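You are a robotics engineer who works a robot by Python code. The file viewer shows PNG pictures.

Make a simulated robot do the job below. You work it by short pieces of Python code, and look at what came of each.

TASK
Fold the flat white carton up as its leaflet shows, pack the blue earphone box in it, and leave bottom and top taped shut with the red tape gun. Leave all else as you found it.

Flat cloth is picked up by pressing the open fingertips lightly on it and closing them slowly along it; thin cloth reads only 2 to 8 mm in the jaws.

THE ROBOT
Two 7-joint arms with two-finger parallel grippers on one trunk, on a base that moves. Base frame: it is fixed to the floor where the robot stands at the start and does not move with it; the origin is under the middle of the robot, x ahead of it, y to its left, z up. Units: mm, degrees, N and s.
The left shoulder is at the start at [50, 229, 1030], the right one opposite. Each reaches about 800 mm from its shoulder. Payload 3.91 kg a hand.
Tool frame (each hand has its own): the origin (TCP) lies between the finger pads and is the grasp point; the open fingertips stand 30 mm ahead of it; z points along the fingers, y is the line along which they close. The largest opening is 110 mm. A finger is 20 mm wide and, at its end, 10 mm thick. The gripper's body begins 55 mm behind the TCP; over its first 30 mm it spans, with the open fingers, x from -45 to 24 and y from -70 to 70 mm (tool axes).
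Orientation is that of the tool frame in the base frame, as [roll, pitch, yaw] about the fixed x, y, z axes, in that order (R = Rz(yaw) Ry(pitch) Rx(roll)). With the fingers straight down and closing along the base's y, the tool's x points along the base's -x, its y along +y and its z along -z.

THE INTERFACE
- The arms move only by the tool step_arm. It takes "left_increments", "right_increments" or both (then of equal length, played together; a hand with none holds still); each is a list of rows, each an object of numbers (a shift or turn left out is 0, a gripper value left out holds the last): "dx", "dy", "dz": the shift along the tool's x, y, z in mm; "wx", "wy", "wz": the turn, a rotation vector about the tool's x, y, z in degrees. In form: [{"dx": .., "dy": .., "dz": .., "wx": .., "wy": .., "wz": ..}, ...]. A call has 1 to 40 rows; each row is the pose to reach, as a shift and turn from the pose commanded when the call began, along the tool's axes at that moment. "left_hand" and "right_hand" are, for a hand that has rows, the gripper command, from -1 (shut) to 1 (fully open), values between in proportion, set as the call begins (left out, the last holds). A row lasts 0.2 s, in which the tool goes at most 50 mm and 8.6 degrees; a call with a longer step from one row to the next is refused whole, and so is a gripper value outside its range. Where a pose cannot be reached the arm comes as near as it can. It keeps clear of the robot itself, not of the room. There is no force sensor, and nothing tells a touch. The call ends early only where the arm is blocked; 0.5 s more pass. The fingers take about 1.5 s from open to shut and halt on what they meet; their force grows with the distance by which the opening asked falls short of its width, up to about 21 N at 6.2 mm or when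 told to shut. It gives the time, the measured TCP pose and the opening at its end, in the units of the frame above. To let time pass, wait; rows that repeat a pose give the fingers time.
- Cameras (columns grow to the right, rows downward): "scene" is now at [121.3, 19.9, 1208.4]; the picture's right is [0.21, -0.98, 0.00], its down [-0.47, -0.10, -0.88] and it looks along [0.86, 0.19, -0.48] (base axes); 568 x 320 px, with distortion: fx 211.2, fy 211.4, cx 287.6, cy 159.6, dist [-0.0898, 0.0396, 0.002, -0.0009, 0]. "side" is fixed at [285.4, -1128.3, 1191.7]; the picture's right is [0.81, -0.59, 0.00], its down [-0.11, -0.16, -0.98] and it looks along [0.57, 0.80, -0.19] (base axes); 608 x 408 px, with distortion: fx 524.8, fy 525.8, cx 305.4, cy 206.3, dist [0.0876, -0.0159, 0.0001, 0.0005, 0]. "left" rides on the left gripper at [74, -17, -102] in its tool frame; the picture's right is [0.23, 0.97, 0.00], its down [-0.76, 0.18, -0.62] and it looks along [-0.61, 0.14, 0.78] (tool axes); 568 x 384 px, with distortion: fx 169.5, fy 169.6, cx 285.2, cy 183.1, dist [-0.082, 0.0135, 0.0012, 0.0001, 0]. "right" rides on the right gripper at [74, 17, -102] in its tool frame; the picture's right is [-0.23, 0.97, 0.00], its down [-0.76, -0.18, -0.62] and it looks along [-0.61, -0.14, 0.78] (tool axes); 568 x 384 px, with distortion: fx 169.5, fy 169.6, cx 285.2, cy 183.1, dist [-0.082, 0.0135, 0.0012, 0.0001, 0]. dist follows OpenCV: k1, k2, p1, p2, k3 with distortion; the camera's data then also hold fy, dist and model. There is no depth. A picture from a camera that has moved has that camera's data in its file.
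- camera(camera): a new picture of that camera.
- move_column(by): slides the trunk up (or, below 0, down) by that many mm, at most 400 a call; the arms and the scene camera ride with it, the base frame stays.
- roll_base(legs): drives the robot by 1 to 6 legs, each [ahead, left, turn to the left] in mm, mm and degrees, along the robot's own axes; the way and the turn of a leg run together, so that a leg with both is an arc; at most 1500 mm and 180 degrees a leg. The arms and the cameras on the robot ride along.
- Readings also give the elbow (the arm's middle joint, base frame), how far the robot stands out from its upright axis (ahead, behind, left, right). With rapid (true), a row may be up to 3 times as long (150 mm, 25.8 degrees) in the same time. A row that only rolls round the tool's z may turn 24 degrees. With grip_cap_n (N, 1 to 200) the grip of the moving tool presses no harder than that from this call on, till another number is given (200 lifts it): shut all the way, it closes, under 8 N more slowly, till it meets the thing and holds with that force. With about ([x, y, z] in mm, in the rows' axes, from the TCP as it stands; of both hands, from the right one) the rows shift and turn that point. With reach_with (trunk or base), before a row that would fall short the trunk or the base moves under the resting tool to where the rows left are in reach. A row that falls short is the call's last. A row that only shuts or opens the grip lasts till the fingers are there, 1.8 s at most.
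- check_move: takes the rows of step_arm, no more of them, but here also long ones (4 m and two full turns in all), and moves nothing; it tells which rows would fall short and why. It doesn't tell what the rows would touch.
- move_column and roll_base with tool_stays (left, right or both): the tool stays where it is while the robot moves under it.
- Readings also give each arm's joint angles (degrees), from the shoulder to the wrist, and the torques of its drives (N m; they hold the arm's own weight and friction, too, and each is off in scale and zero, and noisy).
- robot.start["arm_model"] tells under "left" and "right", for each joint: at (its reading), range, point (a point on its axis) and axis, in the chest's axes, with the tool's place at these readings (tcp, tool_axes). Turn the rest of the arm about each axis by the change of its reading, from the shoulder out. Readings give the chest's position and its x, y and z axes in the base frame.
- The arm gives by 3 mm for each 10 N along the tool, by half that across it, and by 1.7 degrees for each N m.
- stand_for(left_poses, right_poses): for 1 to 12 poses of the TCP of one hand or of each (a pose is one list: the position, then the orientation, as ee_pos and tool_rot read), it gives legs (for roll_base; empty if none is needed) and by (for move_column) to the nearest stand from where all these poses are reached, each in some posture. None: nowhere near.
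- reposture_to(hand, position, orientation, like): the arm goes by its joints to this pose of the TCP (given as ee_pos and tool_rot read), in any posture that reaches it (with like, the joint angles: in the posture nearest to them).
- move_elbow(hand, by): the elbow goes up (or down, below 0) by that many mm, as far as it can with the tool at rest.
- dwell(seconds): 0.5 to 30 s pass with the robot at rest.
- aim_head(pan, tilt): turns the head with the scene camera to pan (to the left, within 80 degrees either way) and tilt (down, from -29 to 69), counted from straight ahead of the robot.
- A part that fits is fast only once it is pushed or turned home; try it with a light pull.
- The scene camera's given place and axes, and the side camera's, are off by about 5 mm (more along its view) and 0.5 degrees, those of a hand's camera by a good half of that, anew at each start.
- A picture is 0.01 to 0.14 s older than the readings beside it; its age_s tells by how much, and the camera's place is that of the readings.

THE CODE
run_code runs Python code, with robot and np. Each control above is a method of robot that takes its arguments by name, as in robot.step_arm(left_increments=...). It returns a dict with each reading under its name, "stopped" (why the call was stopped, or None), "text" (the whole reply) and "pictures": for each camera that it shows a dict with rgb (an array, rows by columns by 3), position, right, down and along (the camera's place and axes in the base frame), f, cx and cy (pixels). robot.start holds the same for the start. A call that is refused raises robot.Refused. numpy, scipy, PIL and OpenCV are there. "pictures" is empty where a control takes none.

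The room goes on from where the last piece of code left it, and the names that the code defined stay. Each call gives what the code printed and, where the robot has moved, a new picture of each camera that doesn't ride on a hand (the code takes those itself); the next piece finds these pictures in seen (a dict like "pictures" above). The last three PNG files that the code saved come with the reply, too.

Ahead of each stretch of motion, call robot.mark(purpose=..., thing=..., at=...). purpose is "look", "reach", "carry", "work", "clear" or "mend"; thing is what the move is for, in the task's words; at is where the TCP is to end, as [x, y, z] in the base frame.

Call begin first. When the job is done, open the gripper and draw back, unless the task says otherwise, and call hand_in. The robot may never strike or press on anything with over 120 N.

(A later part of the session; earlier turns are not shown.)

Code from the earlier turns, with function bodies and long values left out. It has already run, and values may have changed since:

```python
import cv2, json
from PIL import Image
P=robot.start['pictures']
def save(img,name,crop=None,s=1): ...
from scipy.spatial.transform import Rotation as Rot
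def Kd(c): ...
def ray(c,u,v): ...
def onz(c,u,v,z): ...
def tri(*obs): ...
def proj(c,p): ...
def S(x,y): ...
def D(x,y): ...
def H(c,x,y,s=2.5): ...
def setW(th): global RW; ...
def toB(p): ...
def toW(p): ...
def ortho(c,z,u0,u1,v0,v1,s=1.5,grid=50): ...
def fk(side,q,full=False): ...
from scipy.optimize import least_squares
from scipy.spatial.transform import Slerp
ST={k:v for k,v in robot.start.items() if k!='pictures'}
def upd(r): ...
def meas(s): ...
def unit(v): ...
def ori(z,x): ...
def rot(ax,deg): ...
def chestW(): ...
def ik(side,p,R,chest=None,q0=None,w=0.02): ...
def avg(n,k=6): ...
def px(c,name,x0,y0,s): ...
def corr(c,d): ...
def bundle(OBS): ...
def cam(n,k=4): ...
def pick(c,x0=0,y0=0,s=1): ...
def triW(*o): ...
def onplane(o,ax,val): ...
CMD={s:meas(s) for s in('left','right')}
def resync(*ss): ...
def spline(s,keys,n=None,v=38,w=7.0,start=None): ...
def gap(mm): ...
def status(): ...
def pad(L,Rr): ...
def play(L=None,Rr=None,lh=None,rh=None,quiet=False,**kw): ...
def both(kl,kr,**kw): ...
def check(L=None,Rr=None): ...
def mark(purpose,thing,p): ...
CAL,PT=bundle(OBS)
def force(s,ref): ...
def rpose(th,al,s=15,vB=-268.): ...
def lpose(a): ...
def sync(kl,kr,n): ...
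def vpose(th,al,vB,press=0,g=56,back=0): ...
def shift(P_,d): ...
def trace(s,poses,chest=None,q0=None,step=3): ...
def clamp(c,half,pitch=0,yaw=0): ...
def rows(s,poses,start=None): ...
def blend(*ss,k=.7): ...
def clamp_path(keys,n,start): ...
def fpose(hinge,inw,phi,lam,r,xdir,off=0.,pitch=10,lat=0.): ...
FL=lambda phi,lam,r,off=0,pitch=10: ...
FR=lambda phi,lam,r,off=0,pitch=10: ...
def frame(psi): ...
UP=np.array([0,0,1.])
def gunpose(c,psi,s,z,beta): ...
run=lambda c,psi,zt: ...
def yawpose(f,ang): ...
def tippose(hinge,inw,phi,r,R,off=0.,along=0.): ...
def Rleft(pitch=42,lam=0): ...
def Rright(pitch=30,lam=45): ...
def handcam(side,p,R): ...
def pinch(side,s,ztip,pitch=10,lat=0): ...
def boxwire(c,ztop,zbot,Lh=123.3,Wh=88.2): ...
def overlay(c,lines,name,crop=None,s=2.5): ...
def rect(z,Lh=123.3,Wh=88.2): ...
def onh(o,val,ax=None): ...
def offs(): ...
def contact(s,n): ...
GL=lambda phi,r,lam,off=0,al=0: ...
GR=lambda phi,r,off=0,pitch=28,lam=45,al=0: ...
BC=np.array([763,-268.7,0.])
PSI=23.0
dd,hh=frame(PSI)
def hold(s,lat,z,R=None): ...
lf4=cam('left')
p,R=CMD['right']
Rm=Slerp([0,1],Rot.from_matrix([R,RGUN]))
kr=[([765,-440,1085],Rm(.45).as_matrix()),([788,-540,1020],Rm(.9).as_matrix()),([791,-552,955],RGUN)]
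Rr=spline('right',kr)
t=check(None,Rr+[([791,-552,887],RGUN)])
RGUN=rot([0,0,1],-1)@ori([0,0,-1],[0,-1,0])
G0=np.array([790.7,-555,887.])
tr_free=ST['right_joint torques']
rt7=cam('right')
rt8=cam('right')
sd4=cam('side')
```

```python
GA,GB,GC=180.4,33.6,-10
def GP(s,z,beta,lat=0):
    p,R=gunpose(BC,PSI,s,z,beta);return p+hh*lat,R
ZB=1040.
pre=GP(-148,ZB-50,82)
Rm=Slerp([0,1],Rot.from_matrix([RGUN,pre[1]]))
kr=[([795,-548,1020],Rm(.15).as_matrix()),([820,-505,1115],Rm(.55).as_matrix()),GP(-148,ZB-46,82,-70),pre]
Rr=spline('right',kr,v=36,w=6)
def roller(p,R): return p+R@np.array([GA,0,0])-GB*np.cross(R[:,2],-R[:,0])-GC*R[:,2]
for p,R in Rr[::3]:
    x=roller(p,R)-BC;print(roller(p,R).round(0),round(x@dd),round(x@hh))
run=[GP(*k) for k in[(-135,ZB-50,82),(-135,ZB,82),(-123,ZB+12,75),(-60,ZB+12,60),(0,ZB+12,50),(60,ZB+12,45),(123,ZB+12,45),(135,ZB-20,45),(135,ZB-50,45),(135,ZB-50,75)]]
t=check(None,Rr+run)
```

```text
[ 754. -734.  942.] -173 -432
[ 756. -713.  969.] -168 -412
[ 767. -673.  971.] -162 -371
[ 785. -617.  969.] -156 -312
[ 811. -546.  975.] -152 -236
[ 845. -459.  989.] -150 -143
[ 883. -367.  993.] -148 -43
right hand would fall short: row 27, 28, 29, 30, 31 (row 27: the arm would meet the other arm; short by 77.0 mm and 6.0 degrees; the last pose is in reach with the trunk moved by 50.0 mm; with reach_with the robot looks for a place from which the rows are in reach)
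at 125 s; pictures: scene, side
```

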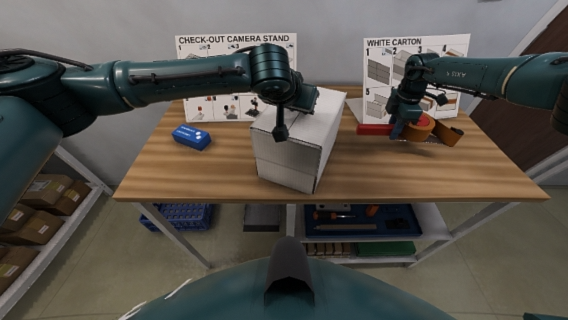

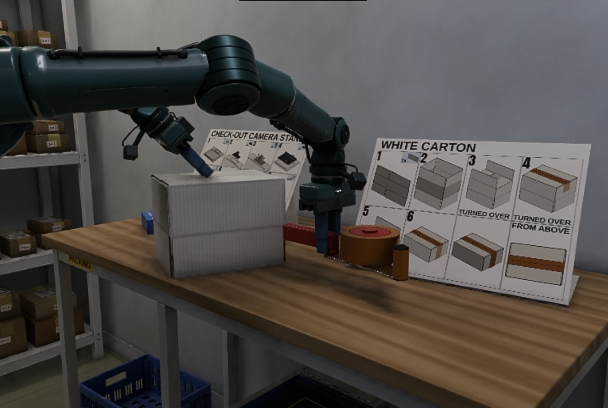

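```python
mark('carry','red tape gun',pre[0])
play(None,Rr)
def gunlines(p,R):
    ro=roller(p,R);a=-R[:,0];h=R[:,2];b=np.cross(h,a);out=[]
    th=np.linspace(0,2*np.pi,13)
    for cen,r,w in((ro,12,-25),(ro,12,25),(ro+104.5*a+61*b,54,-25)):
        q=[cen+w*h+r*(np.cos(t)*a+np.sin(t)*b) for t in th];out+=list(zip(q,q[1:]))
    return out
def overlay(c,lines,name,crop=None,s=2.5,step=5):
    x0,y0,x1,y1=crop or(0,0,c['rgb'].shape[1],c['rgb'].shape[0])
    im=cv2.resize(c['rgb'][y0:y1,x0:x1],None,fx=s,fy=s,interpolation=cv2.INTER_CUBIC).copy()
    for a,b in lines:
        pts=toB(np.linspace(a,b,max(2,int(np.linalg.norm(b-a)/step))));q=pts-c['position'];ok=(q@c['along'])/np.linalg.norm(q,axis=1)>.4
        uv=((proj(c,pts)-[x0,y0]+.5)*s-.5)
        for u_,o in zip(uv,ok):
            if o: cv2.circle(im,tuple(u_.round().astype(int)),1,(0,255,0),-1)
    Image.fromarray(im).save(name);return im
sd4=cam('side');sc4=cam('scene');rt9=cam('right')
overlay(sd4,rect(1034)+gunlines(*meas('right')),'a.png',(240,90,370,240),7)
overlay(sc4,rect(1034)+gunlines(*meas('right')),'b.png',(270,10,400,150),7)
save(rt9['rgb'],'c.png',None,2.5);tr_gun=ST['right_joint torques']
```

```text
left tcp [ 724.5 -250.3 1067.9] off [0.6 0.6 5.7] rot off [-0.2 -0.   0.2] gap 24.0 q [91, 21, -90, 101, 54, -69, 65] elb [ 536.   91. 1208.]
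right tcp [ 903.7 -335.4 1171.1] off [ 0.9  3.6 -2.2] rot off [-0.5 -0.1 -0. ] gap 21.8 q [83, 22, -76, 34, -14, 55, 83] elb [ 530. -554. 1170.]
at 129 s; pictures: scene, side, a.png, b.png, c.png
```

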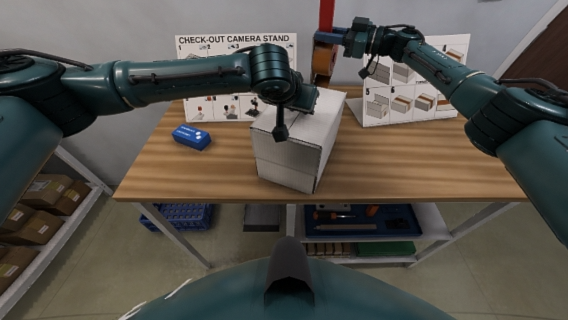

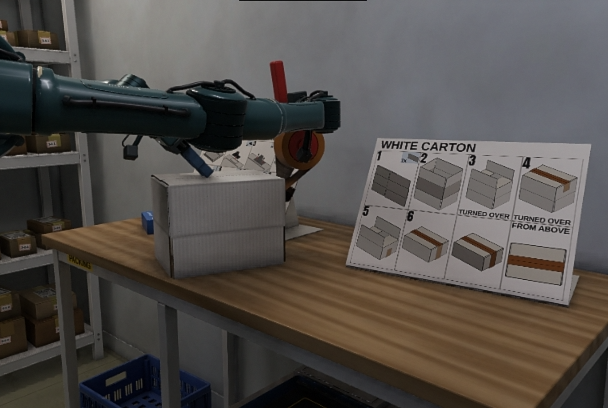

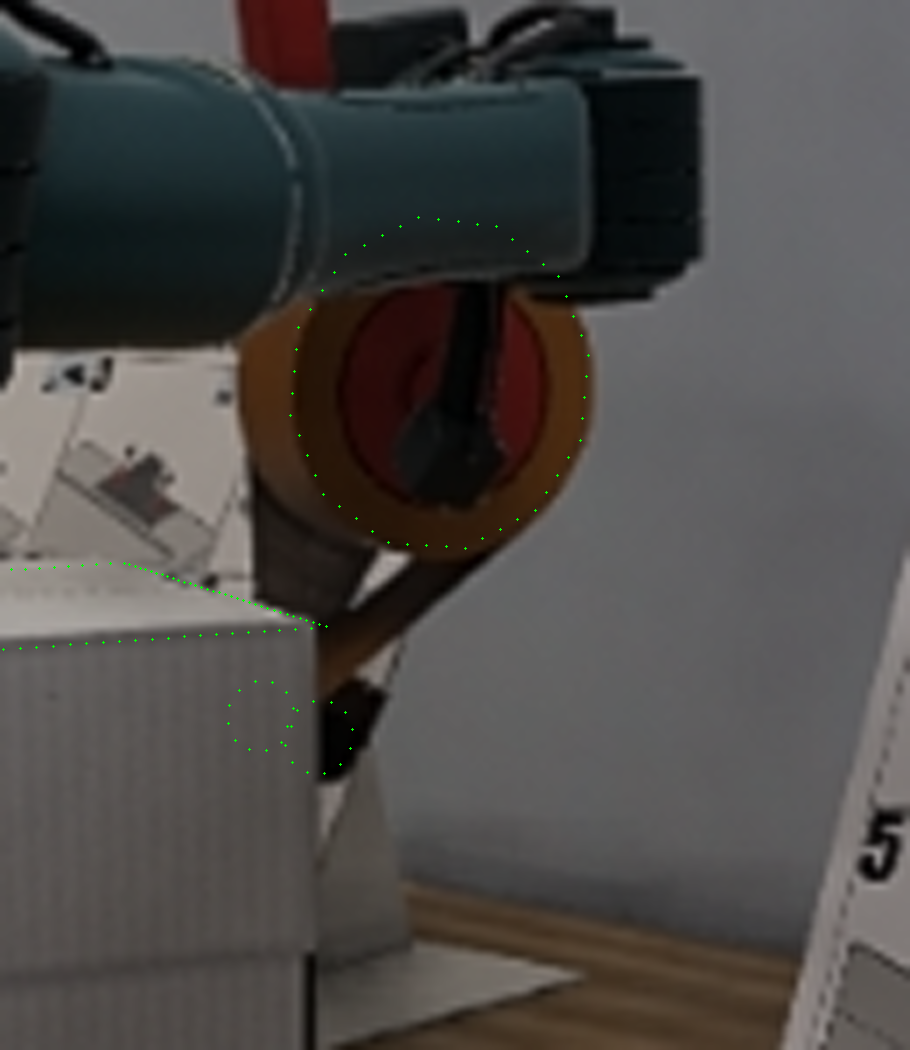

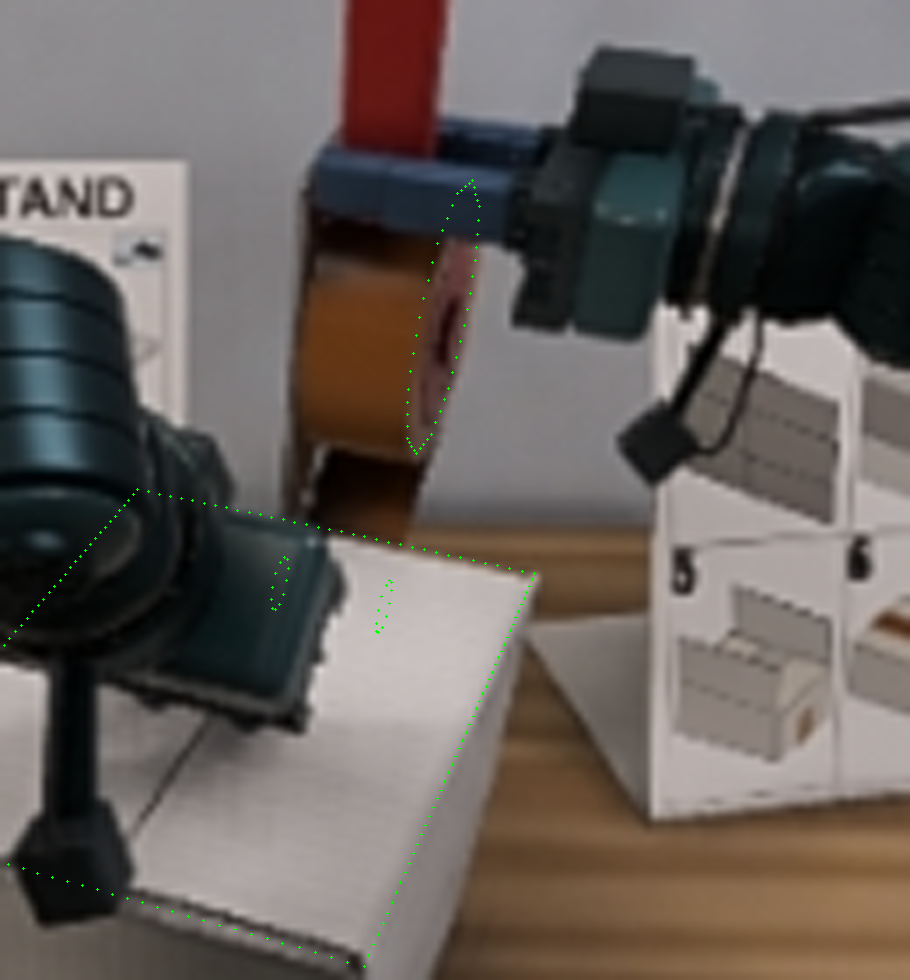

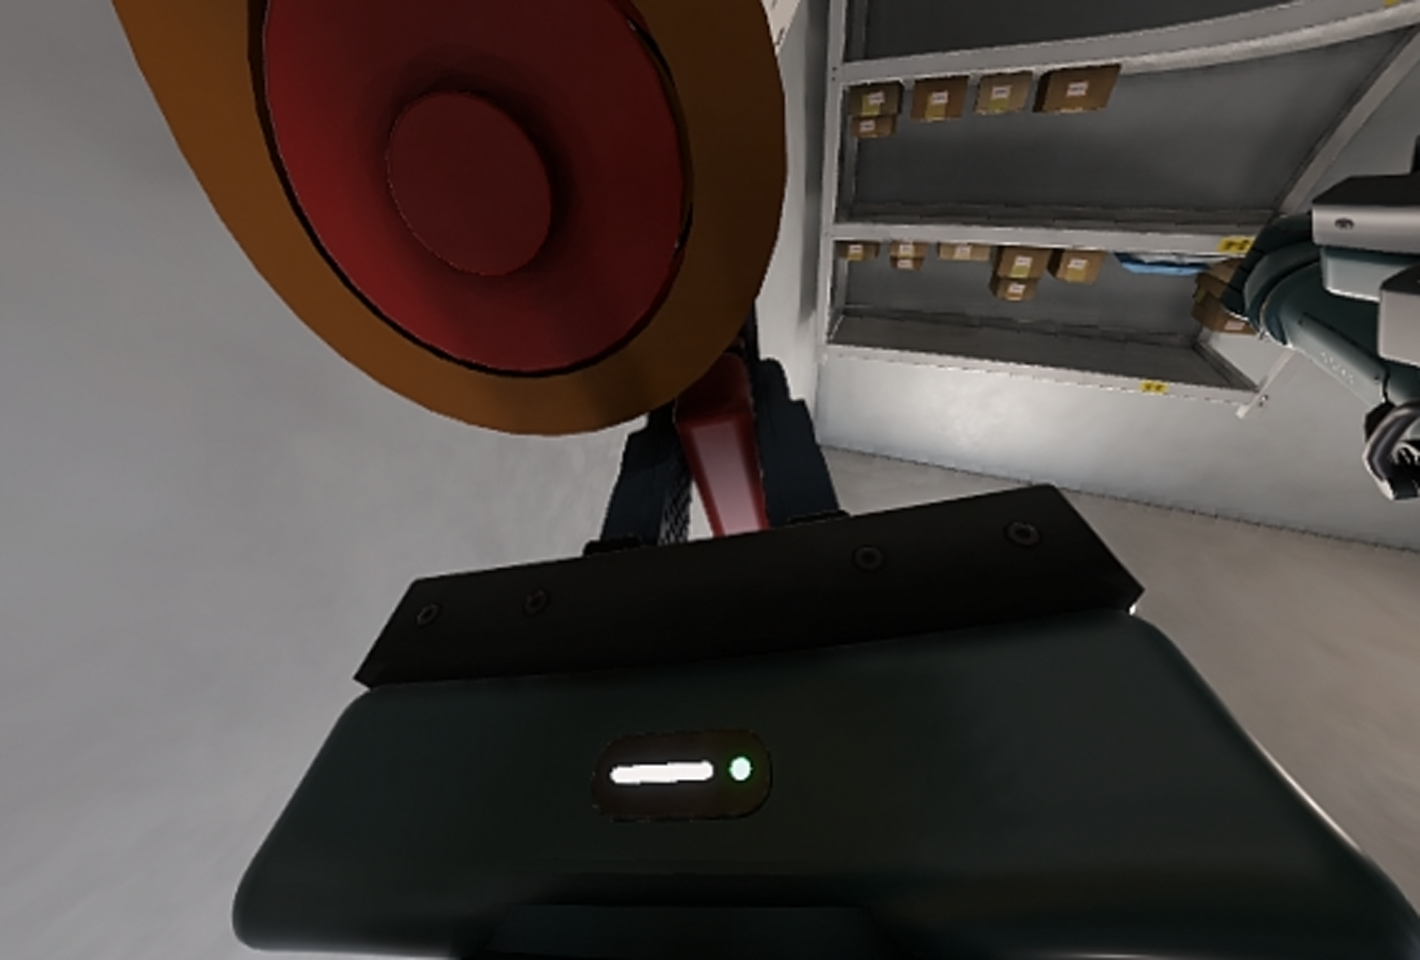

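```python
CT=dict(P['right']);_p0=np.array(robot.start['right_ee_pos']);_R0=Rot.from_euler('xyz',robot.start['right_tool_rot'],degrees=True).as_matrix()
CT['position']=_R0.T@(P['right']['position']-_p0)
for k in('right','down','along'):CT[k]=_R0.T@P['right'][k]
CT=corr(CT,CAL['right'])
def hub(c):
    im=cv2.GaussianBlur(c['rgb'].astype(np.float32),(0,0),.7)
    m=((im[...,0]>2.3*im[...,1])&(im[...,2]>.6*im[...,1])&(im[...,0]>25)).astype(np.uint8);m[152:]=0;m[:,:80]=0;m[:,300:]=0
    m=cv2.morphologyEx(m,cv2.MORPH_OPEN,np.ones((3,3)))
    cs=max(cv2.findContours(m,cv2.RETR_EXTERNAL,cv2.CHAIN_APPROX_NONE)[0],key=cv2.contourArea)[:,0].astype(float)
    cs=cs[cs[:,1]>3][::2];q=np.array([onz(CT,u,v,-15)[:2] for u,v in cs])
    s=least_squares(lambda x:np.linalg.norm(q-x[:2],axis=1)-x[2],[76,28,37],loss='cauchy',f_scale=.4)
    return s.x.round(2)
HUB0=hub(rt7);print(HUB0,hub(rt8),hub(rt9))
def gunstate(c=None):
    c=c or cam('right',2);h=hub(c);ang=np.degrees(np.arctan2(h[1],h[0])-np.arctan2(HUB0[1],HUB0[0]));sl=np.hypot(*h[:2])-np.hypot(*HUB0[:2])
    p,R=meas('right');R=R@rot([0,0,1],ang);ro=roller(p+sl*R[:,0],R);x=ro-BC;a=-R[:,0]
    print('gun turn %.1f slip %.1f r %.1f | roller s %.1f lat %.1f z %.1f beta %.1f | gap %s'%(ang,sl,h[2],x@dd,x@hh,ro[2],np.degrees(np.arctan2(a[2],a@dd)),ST['right_finger_gap']))
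gunstate(rt9)
l=pick(lf4,0,0,2.5);print([onh(l(*xy),1039.5-0,UP) for xy in((815,142),(745,292),(677,441))])
print(np.array(ST['right_joint torques']))
```

```text
[-122185.17  571365.    584291.01] [-139218.73  548252.65  565662.69] [ 77.49 -27.4   36.12]
gun turn -121.5 slip -584201.3 r 36.1 | roller s 448289.4 lat -2319.5 z -372957.3 beta -39.8 | gap 21.8
[(np.float64(120.8), np.float64(-1.3), np.float64(1039.5)), (np.float64(79.5), np.float64(-1.2), np.float64(1039.5)), (np.float64(-107.2), np.float64(-0.3), np.float64(1039.5))]
[18.37  0.71  6.9   0.83  1.44  0.18  0.  ]
at 129 s; pictures: none, as the robot has not moved
```

```python
from scipy.optimize import minimize
from scipy.ndimage import map_coordinates
def hub(c):
    im=cv2.GaussianBlur(c['rgb'].astype(np.float32),(0,0),1.0);q=(im[...,1]-im[...,2])/(im[...,0]+8)
    th=np.radians(np.arange(0,360,3));U=np.stack([np.cos(th),np.sin(th)],1)
    uv0=proj(CT,np.c_[np.array([77.5,-27.4])+42*U,np.full(len(th),-15)]);ok=uv0[:,1]>8
    def val(x,r):
        uv=proj(CT,np.c_[x[:2]+r*U[ok],np.full(ok.sum(),-15)]);return map_coordinates(q,[uv[:,1],uv[:,0]],order=1,mode='nearest').mean()
    f=lambda x:sum(val(x,37.3-k)-val(x,37.3+k) for k in(.5,1.2,2))
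    best=min(([77.5+i,-27.4+j] for i in range(-6,7,2) for j in range(-12,13,2)),key=lambda x:f(np.array(x)))
    s=minimize(f,best,method='Nelder-Mead',options=dict(xatol=.02,fatol=1e-5,initial_simplex=np.array(best)+np.array([[0,0],[1,0],[0,1]])))
    return np.r_[s.x,-s.fun].round(2)
HUB0=hub(rt7);print(HUB0,hub(rt8),hub(rt9))
gunstate(rt9)
```

```text
[ 78.27 -27.58   0.62] [ 77.78 -27.32   0.63] [ 77.28 -27.24   0.62]
gun turn -0.0 slip -1.0 r 0.6 | roller s -148.2 lat 2.4 z 988.7 beta 81.7 | gap 21.8
at 129 s; pictures: none, as the robot has not moved
```

```python
HUB0=hub(rt9);LAT=-3.
def look(c1=(240,110,370,240),c2=(270,30,400,170),lines=None):
    global sd4,sc4,lf4
    sd4=cam('side');sc4=cam('scene');lf4=cam('left')
    overlay(sd4,lines or[],'a.png',c1,900/(c1[2]-c1[0]));overlay(sc4,lines or[],'b.png',c2,900/(c2[2]-c2[0]))
mark('work','red tape gun on the bottom seam',GP(-131,ZB-50,82,LAT)[0])
play(None,spline('right',[GP(-138,ZB-50,82,LAT),GP(-131,ZB-50,82,LAT)],n=6))
gunstate();print(force('right',tr_gun),ST['right_joint torques']);look()
```

```text
left tcp [ 724.4 -250.4 1067.9] off [0.6 0.5 5.7] rot off [-0.2 -0.   0.2] gap 24.0 q [91, 21, -90, 101, 54, -69, 65] elb [ 536.   91. 1208.]
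right tcp [ 883.2 -333.  1171.8] off [-2.8  2.1 -1.5] rot off [-0.3 -0.5  0.1] gap 21.8 q [81, 28, -76, 47, -14, 49, 84] elb [ 519. -584. 1165.]
gun turn -0.0 slip 0.0 r 0.6 | roller s -129.5 lat -2.3 z 988.4 beta 81.4 | gap 21.8
[ 3.   0.2 -0. ] [17.86, 0.51, 7.46, 1.75, 1.51, 0.41, 0.37]
at 132 s; pictures: scene, side, a.png, b.png
```

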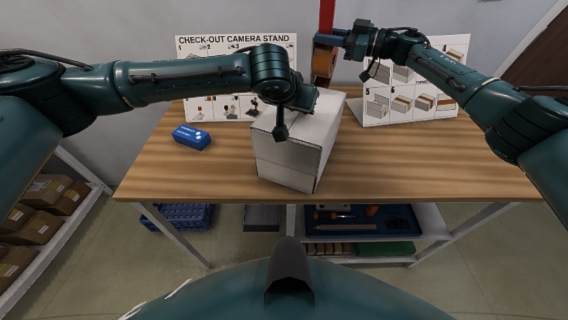

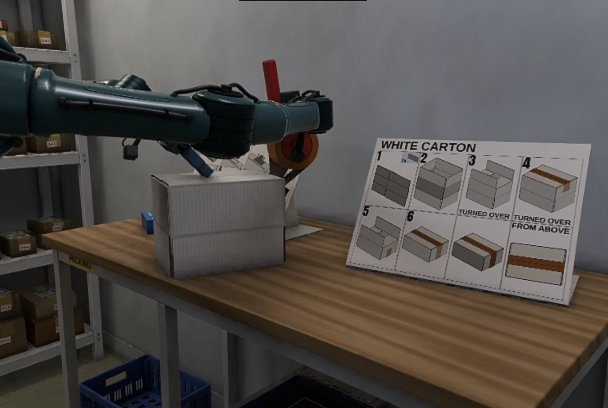

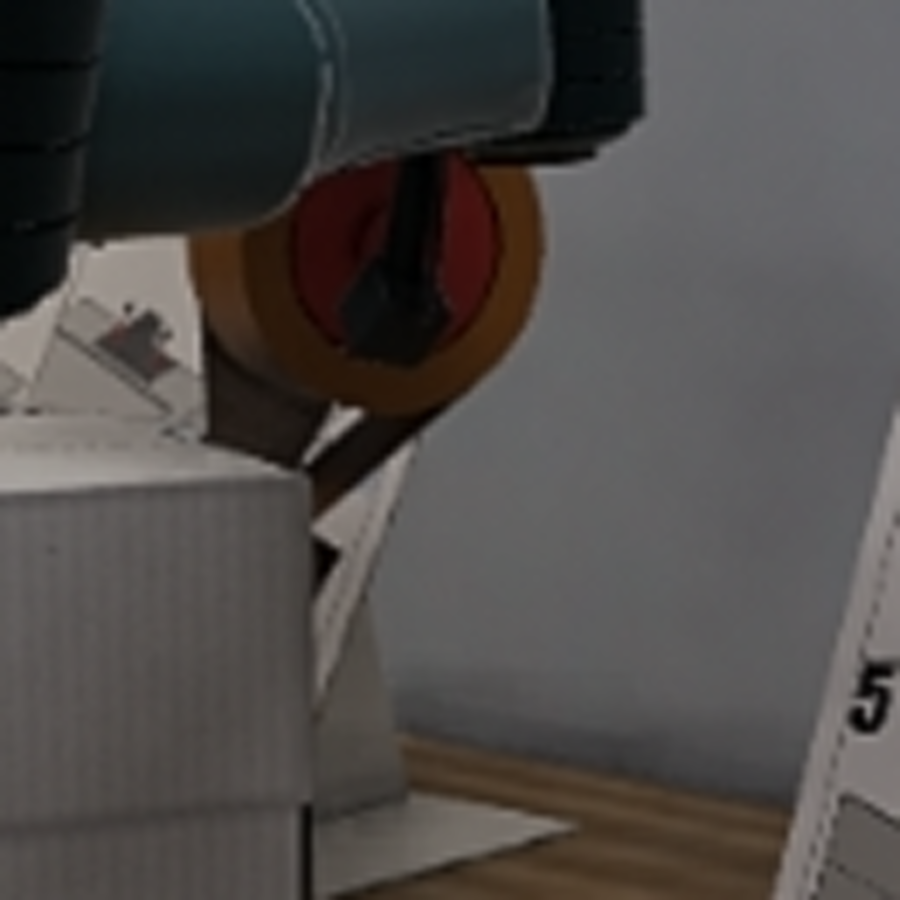

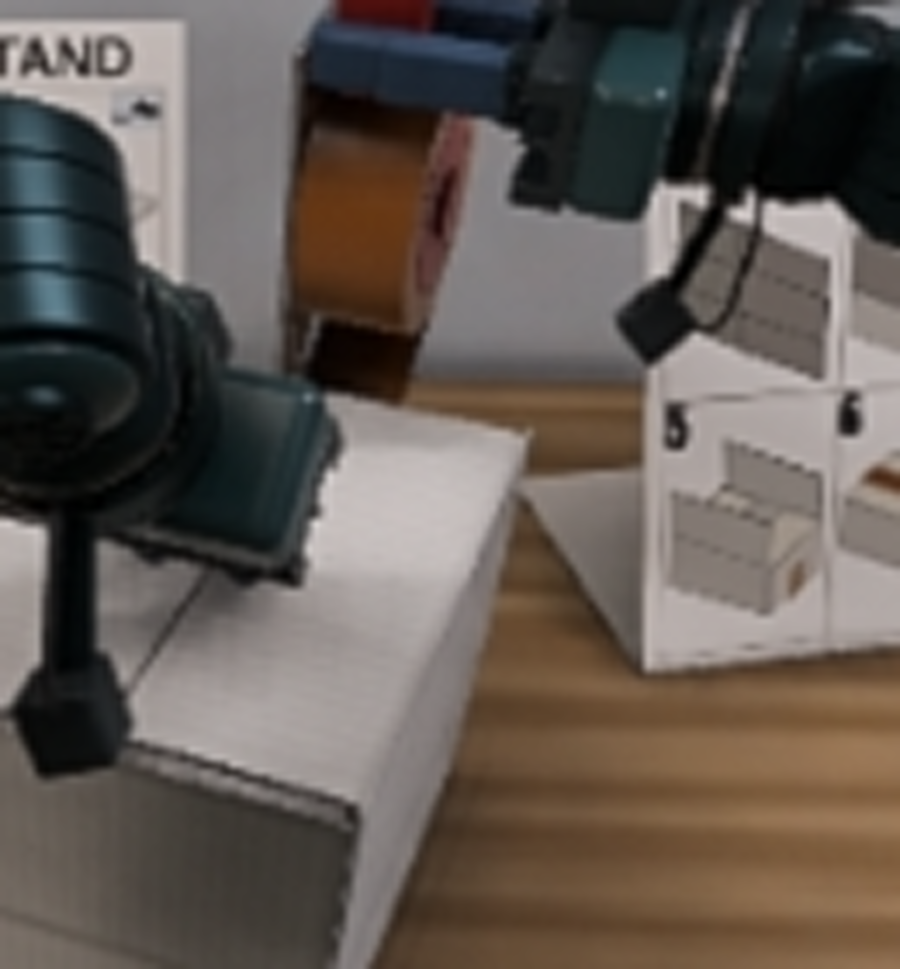

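```python
play(None,spline('right',[GP(-127.5,ZB-50,82,LAT)],n=2))
gunstate();print(force('right',tr_gun),ST['right_joint torques'])
play(None,spline('right',[GP(-127.5,ZB-20,82,LAT)],n=6))
gunstate();print(force('right',tr_gun),ST['right_joint torques']);look()
```

```text
left tcp [ 724.4 -250.4 1067.9] off [0.6 0.5 5.7] rot off [-0.2 -0.   0.2] gap 24.0 q [91, 21, -90, 101, 54, -69, 65] elb [ 536.   91. 1208.]
right tcp [ 881.9 -332.1 1172.5] off [-0.9  1.6 -0.8] rot off [-0.6 -1.2  0.1] gap 21.8 q [81, 28, -76, 48, -15, 48, 84] elb [ 518. -588. 1164.]
gun turn -0.2 slip 0.0 r 0.6 | roller s -130.9 lat -2.1 z 989.0 beta 80.5 | gap 21.8
[ 2.9 -0.9  0.6] [17.31, -0.25, 7.33, 1.92, 1.61, 0.64, 0.54]
left tcp [ 724.3 -250.4 1067.9] off [0.5 0.6 5.7] rot off [-0.2 -0.   0.2] gap 24.0 q [91, 21, -90, 101, 53, -68, 65] elb [ 535.   92. 1208.]
right tcp [ 880.1 -332.3 1200.7] off [-2.7  1.4 -2.6] rot off [-0.6 -1.1 -0. ] gap 21.8 q [85, 28, -79, 49, -13, 48, 86] elb [ 518. -587. 1187.]
gun turn -0.3 slip 0.1 r 0.6 | roller s -129.1 lat -3.2 z 1017.1 beta 80.5 | gap 21.8
[ 2.  -0.3 -0.6] [17.91, 0.11, 8.31, 1.38, 1.79, 0.65, 0.55]
at 134 s; pictures: scene, side, a.png, b.png
```

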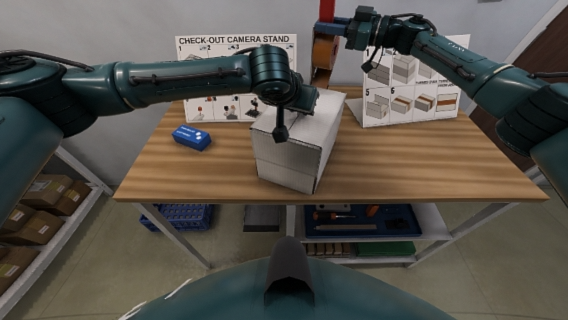

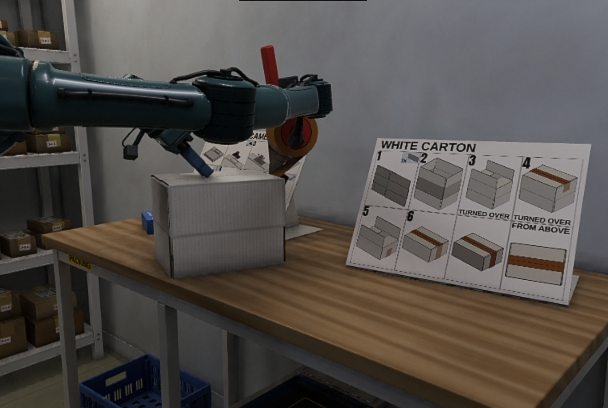

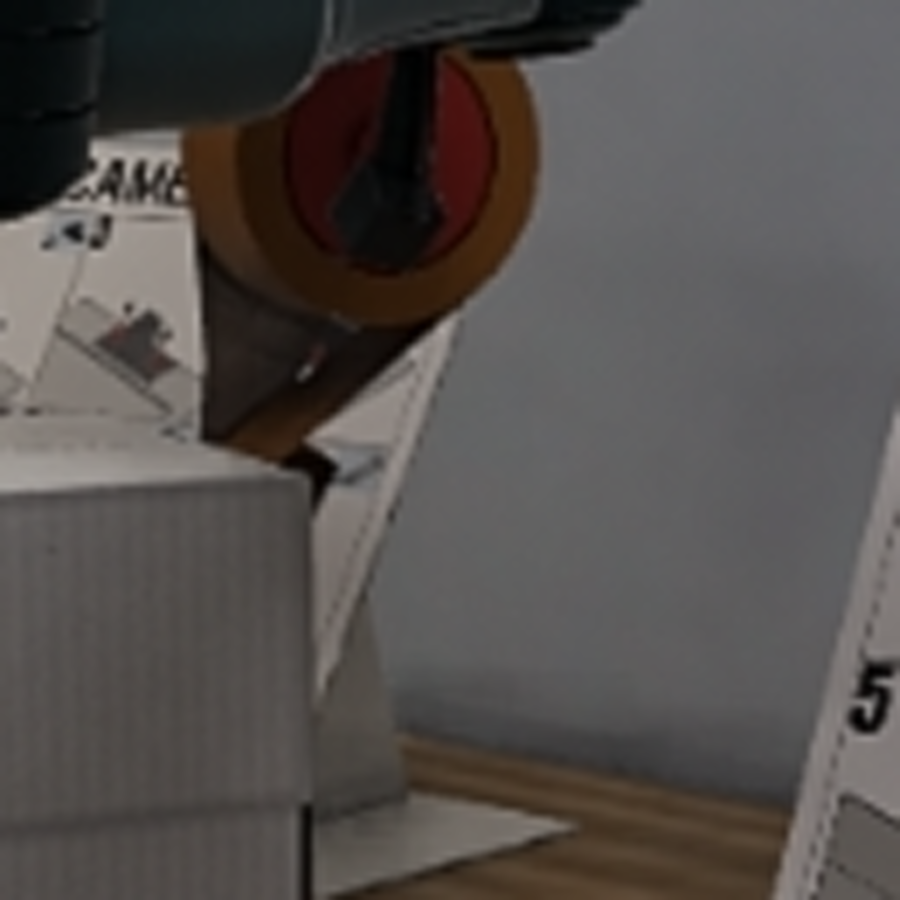

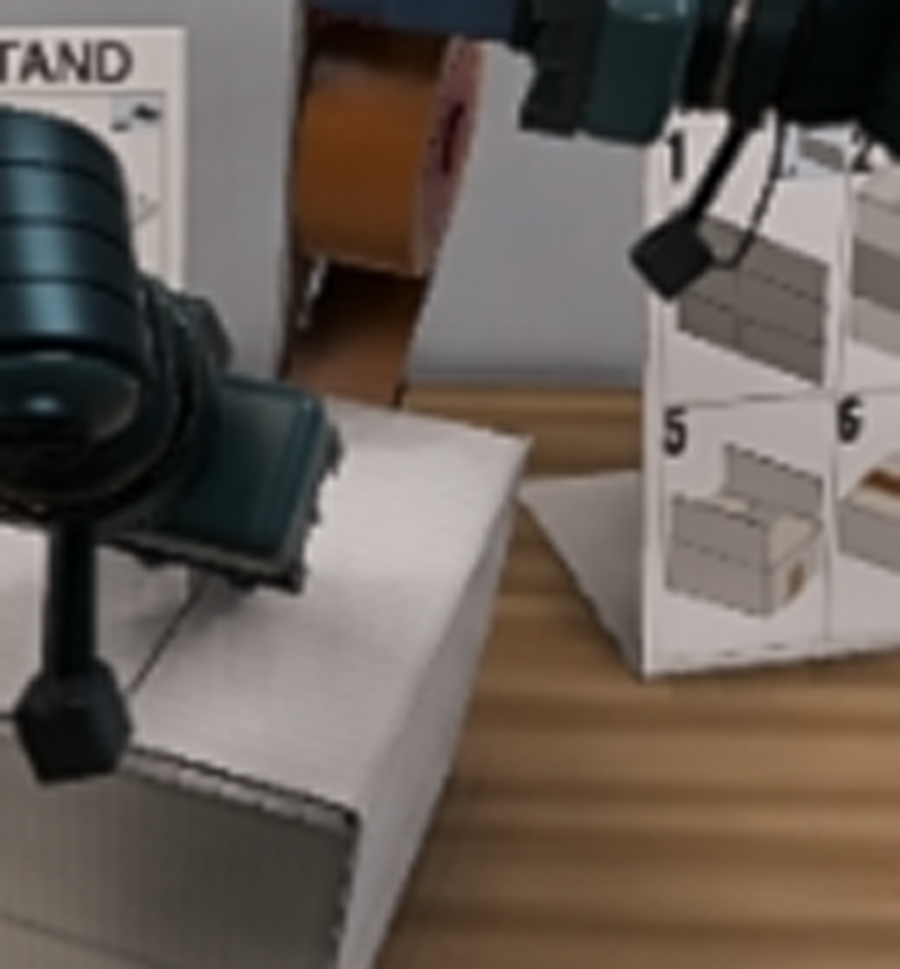

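```python
ks=[(-127.5,1033,82),(-125.5,1042,81),(-120,1049,79),(-111,1051,76),(-80,1051,70)]
Rr=sync(None,[GP(*k,LAT) for k in ks],[3,2,2,2,5])[1];t=check(None,Rr)
if 'every row' in t:
    mark('work','red tape gun on the bottom seam',Rr[-1][0])
    play(None,Rr);gunstate();print(force('right',tr_gun),ST['right_joint torques']);look((210,90,330,210))
    save(lf4['rgb'],'c.png',(180,110,400,230),6)
```

```text
every row is in reach
left tcp [ 724.3 -250.4 1067.8] off [0.5 0.6 5.6] rot off [-0.2 -0.1  0.2] gap 24.0 q [91, 21, -90, 100, 53, -68, 65] elb [ 538.   91. 1209.]
right tcp [ 801.6 -295.8 1231.8] off [-2.2  4.4 -0.2] rot off [-0.3 -0.6 -0.1] gap 21.8 q [87, 41, -80, 80, -18, 29, 85] elb [ 485. -643. 1194.]
gun turn -0.2 slip 0.3 r 0.6 | roller s -79.1 lat -0.1 z 1051.0 beta 69.1 | gap 21.8
[-0.5  0.1  7. ] [12.44, 0.78, 5.74, 0.69, 0.35, 0.13, 0.44]
at 137 s; pictures: scene, side, a.png, b.png, c.png
```

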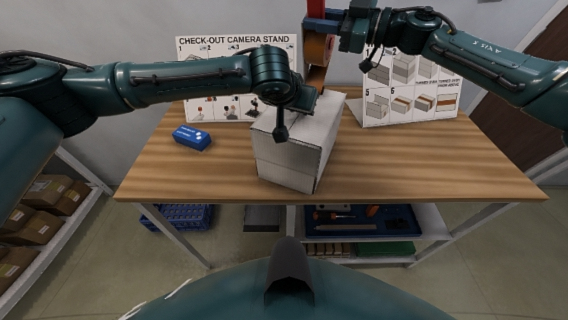

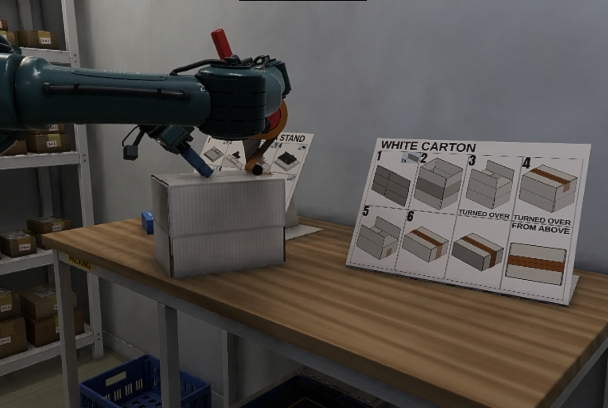

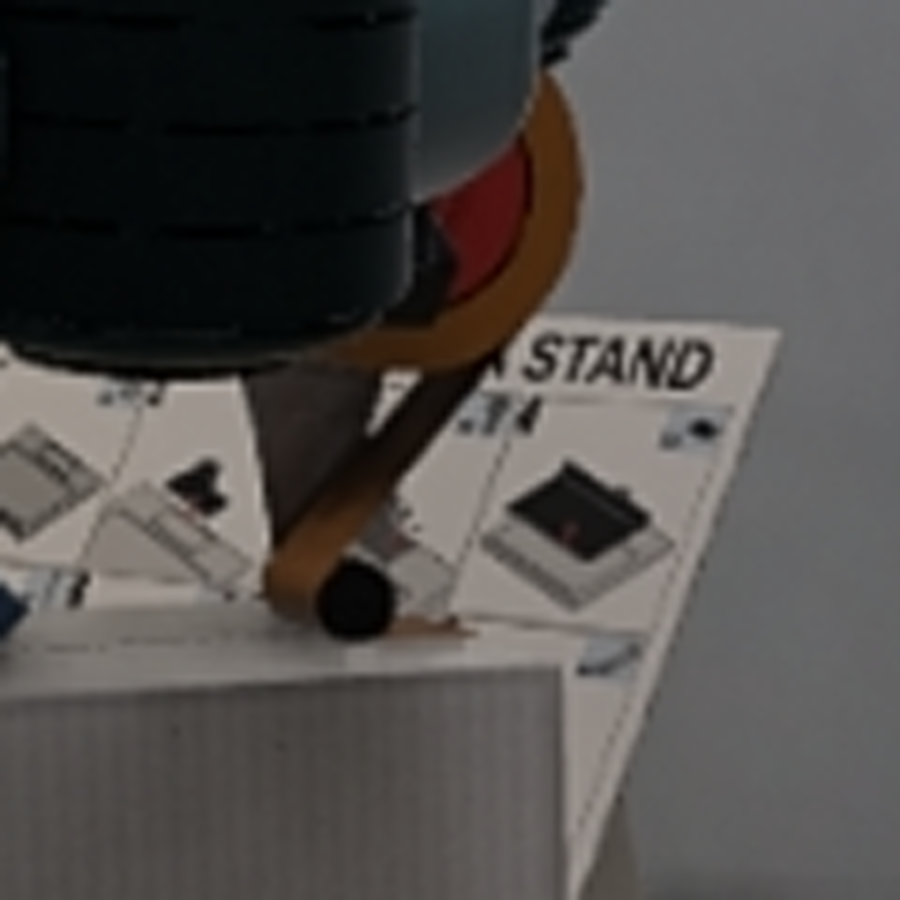

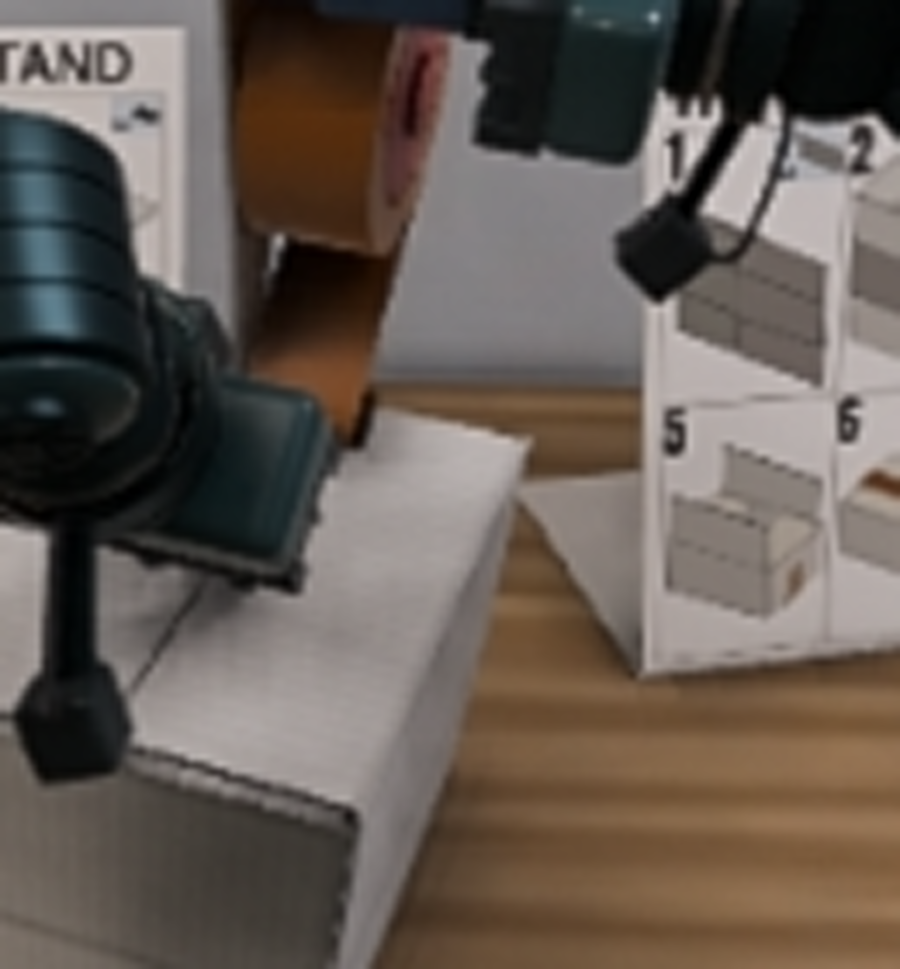

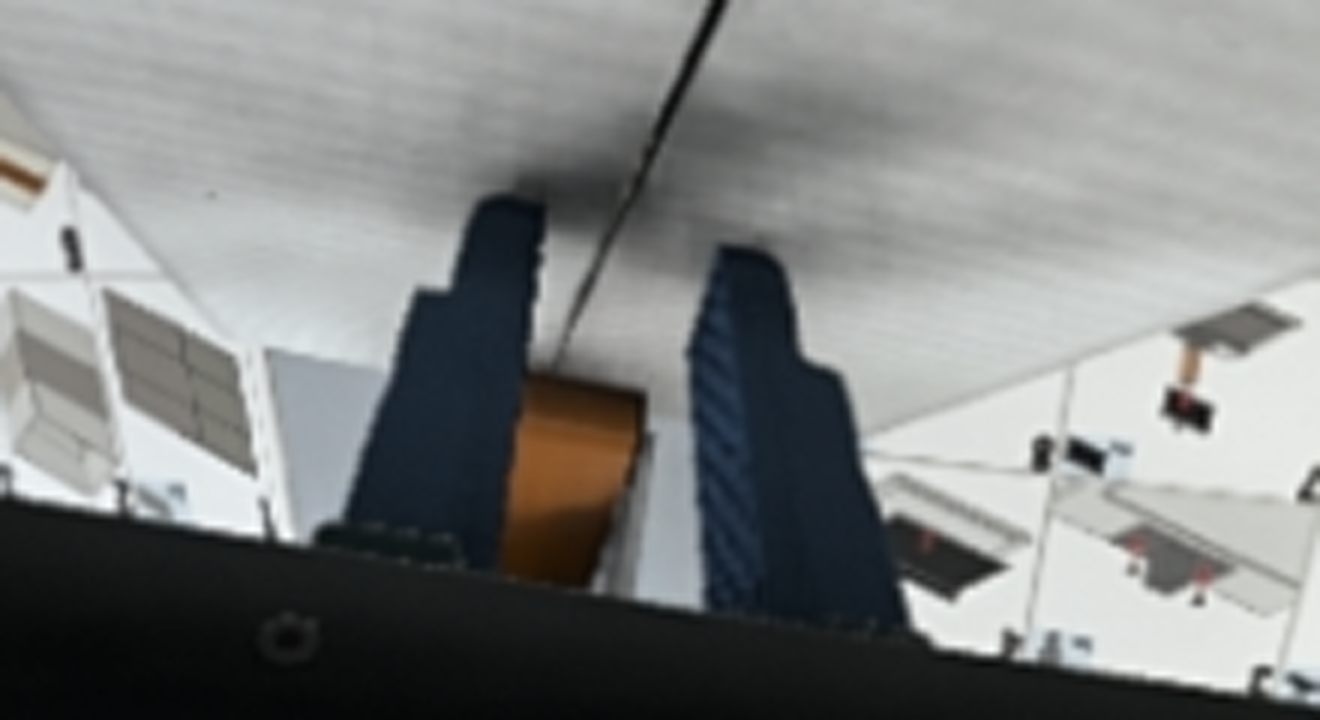

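```python
Rr=spline('right',[GP(-38,1050.5,72,LAT)],n=6);t=check(None,Rr)
assert 'every row' in t
mark('work','red tape gun on the bottom seam',Rr[-1][0])
play(None,Rr);gunstate()
RH=Rleft(20,45)
kl=[hold(31.5,1,1044),hold(30,25,1056,Rleft(36,12)),hold(22,60,1056,Rleft(23,39)),hold(20,68,1046,RH),hold(20,68,1034.5,RH)]
L=sync(kl,None,[2,3,4,2,3])[0];t=check(L)
assert 'every row' in t
mark('reach','white carton, to steady it',kl[-1][0])
play(L[:2],quiet=True)
lf4=cam('left');save(lf4['rgb'],'c.png',None,2.5);sd4=cam('side');save(sd4['rgb'],'a.png',(140,110,300,210),7);status()
```

```text
every row is in reach
left tcp [ 724.3 -250.4 1067.8] off [0.5 0.6 5.6] rot off [-0.2 -0.1  0.2] gap 24.0 q [91, 21, -90, 100, 53, -68, 65] elb [ 538.   91. 1209.]
right tcp [ 769.8 -283.  1233.7] off [-1.2  3.3  1.2] rot off [-0.2 -0.7  0. ] gap 21.8 q [88, 44, -82, 90, -18, 22, 89] elb [ 473. -657. 1196.]
gun turn -0.2 slip 0.2 r 0.6 | roller s -38.5 lat -0.3 z 1051.9 beta 71.1 | gap 21.8
every row is in reach
left tcp [ 725.3 -250.8 1072.6] off [ 1.4  0.2 -0.1] rot off [-0.1  0.4  0.3] gap 24.2 q [91, 20, -90, 100, 55, -69, 64] elb [ 539.   92. 1210.]
right tcp [ 770.3 -283.  1233.8] off [-0.7  3.2  1.3] rot off [-0.1 -0.6  0. ] gap 21.8 q [88, 44, -82, 90, -18, 22, 89] elb [ 473. -657. 1196.]
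at 140 s; pictures: scene, side, c.png, a.png
```

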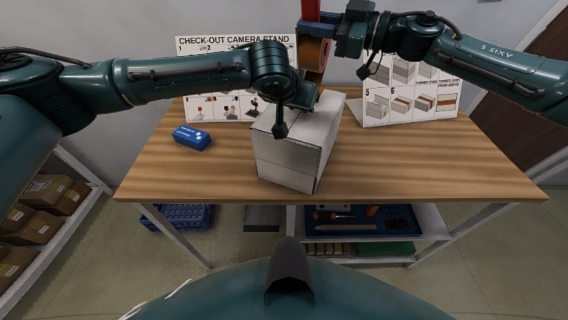

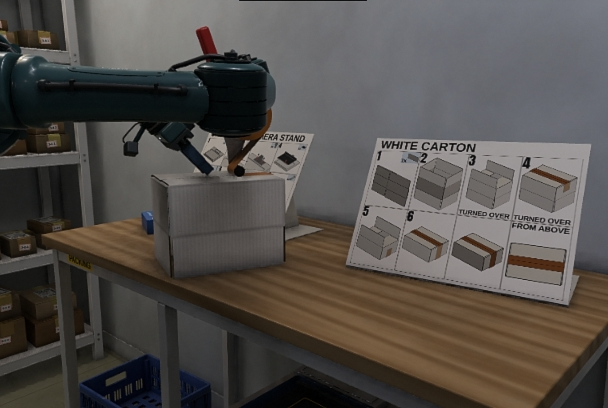

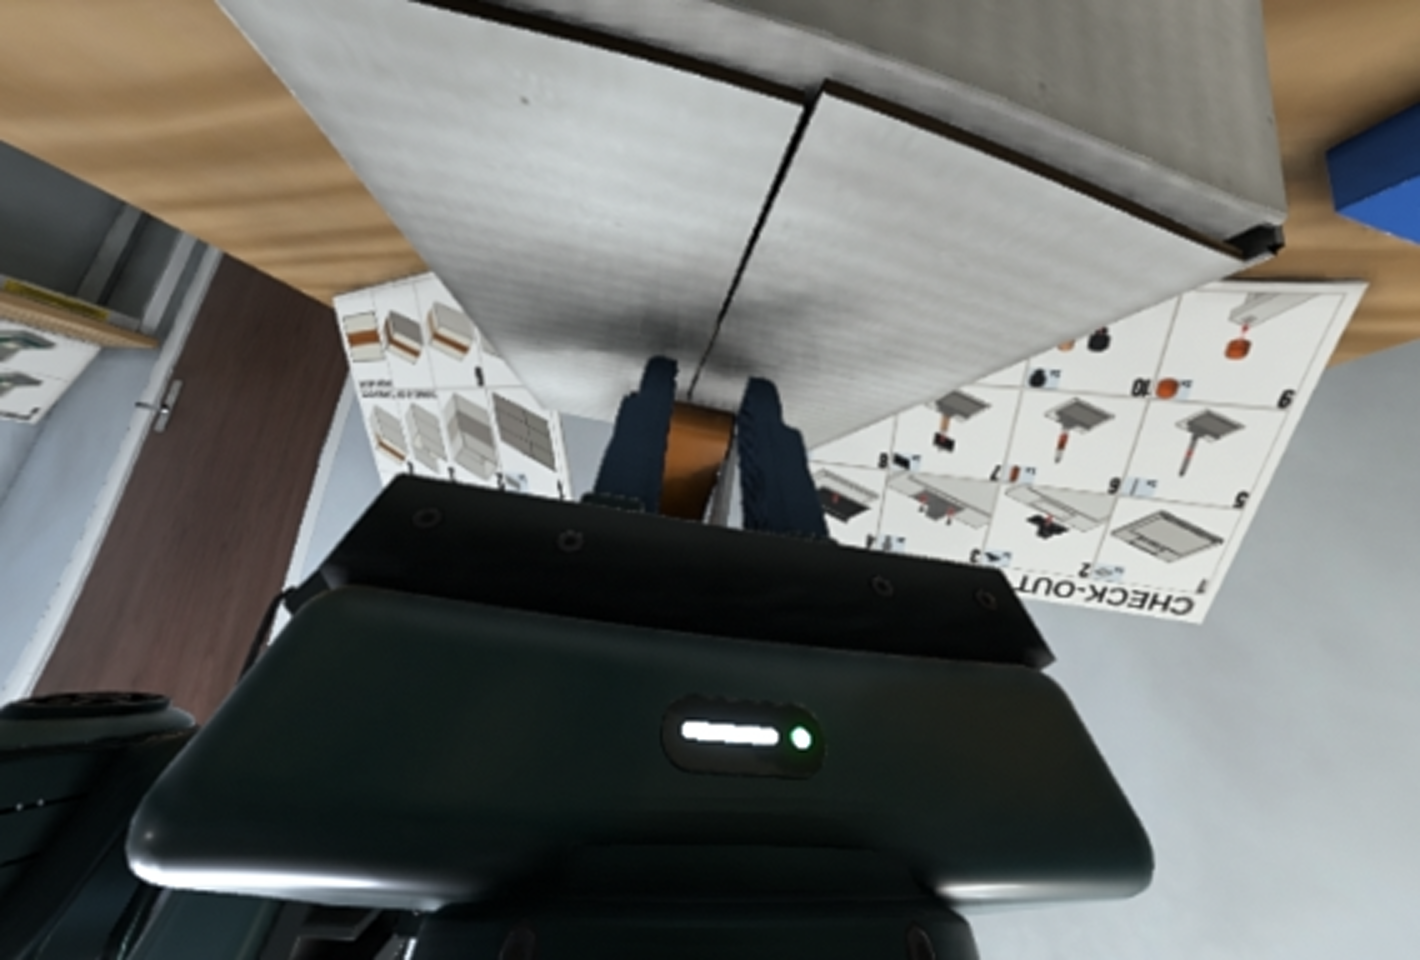

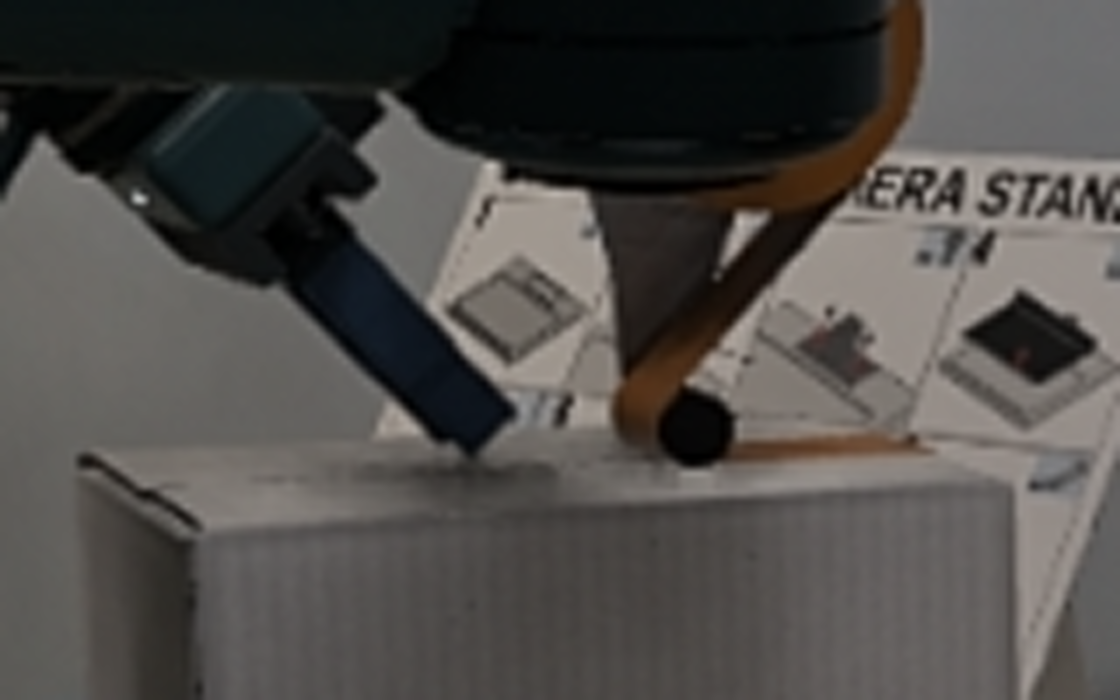

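```python
play(L[2:],lh=0)
ks=[(0,1050.5,62),(50,1050.5,52),(100,1050.5,45),(121,1050.5,43),(131,1047,42),(136.5,1039,41),(136.5,1015,40),(136.5,990,40)]
Rr=sync(None,[GP(*k,LAT) for k in ks],[4,4,4,2,2,2,3,3])[1]
t=check(None,Rr+[GP(137,990,55,LAT),GP(137,990,70,LAT),GP(137,990,80,LAT)])
lf4=cam('left');save(lf4['rgb'],'c.png',None,2.5)
```

```text
left tcp [ 778.7 -182.9 1066. ] off [3.  1.1 4. ] rot off [-0.5 -0.1  0.4] gap 0.0 q [77, 27, -68, 68, 110, -67, 18] elb [ 518.  124. 1145.]
right tcp [ 770.1 -283.  1233.8] off [-0.9  3.2  1.3] rot off [-0.  -0.5  0. ] gap 21.8 q [88, 44, -82, 90, -18, 22, 89] elb [ 473. -655. 1196.]
every row is in reach
at 142 s; pictures: scene, side, c.png
```

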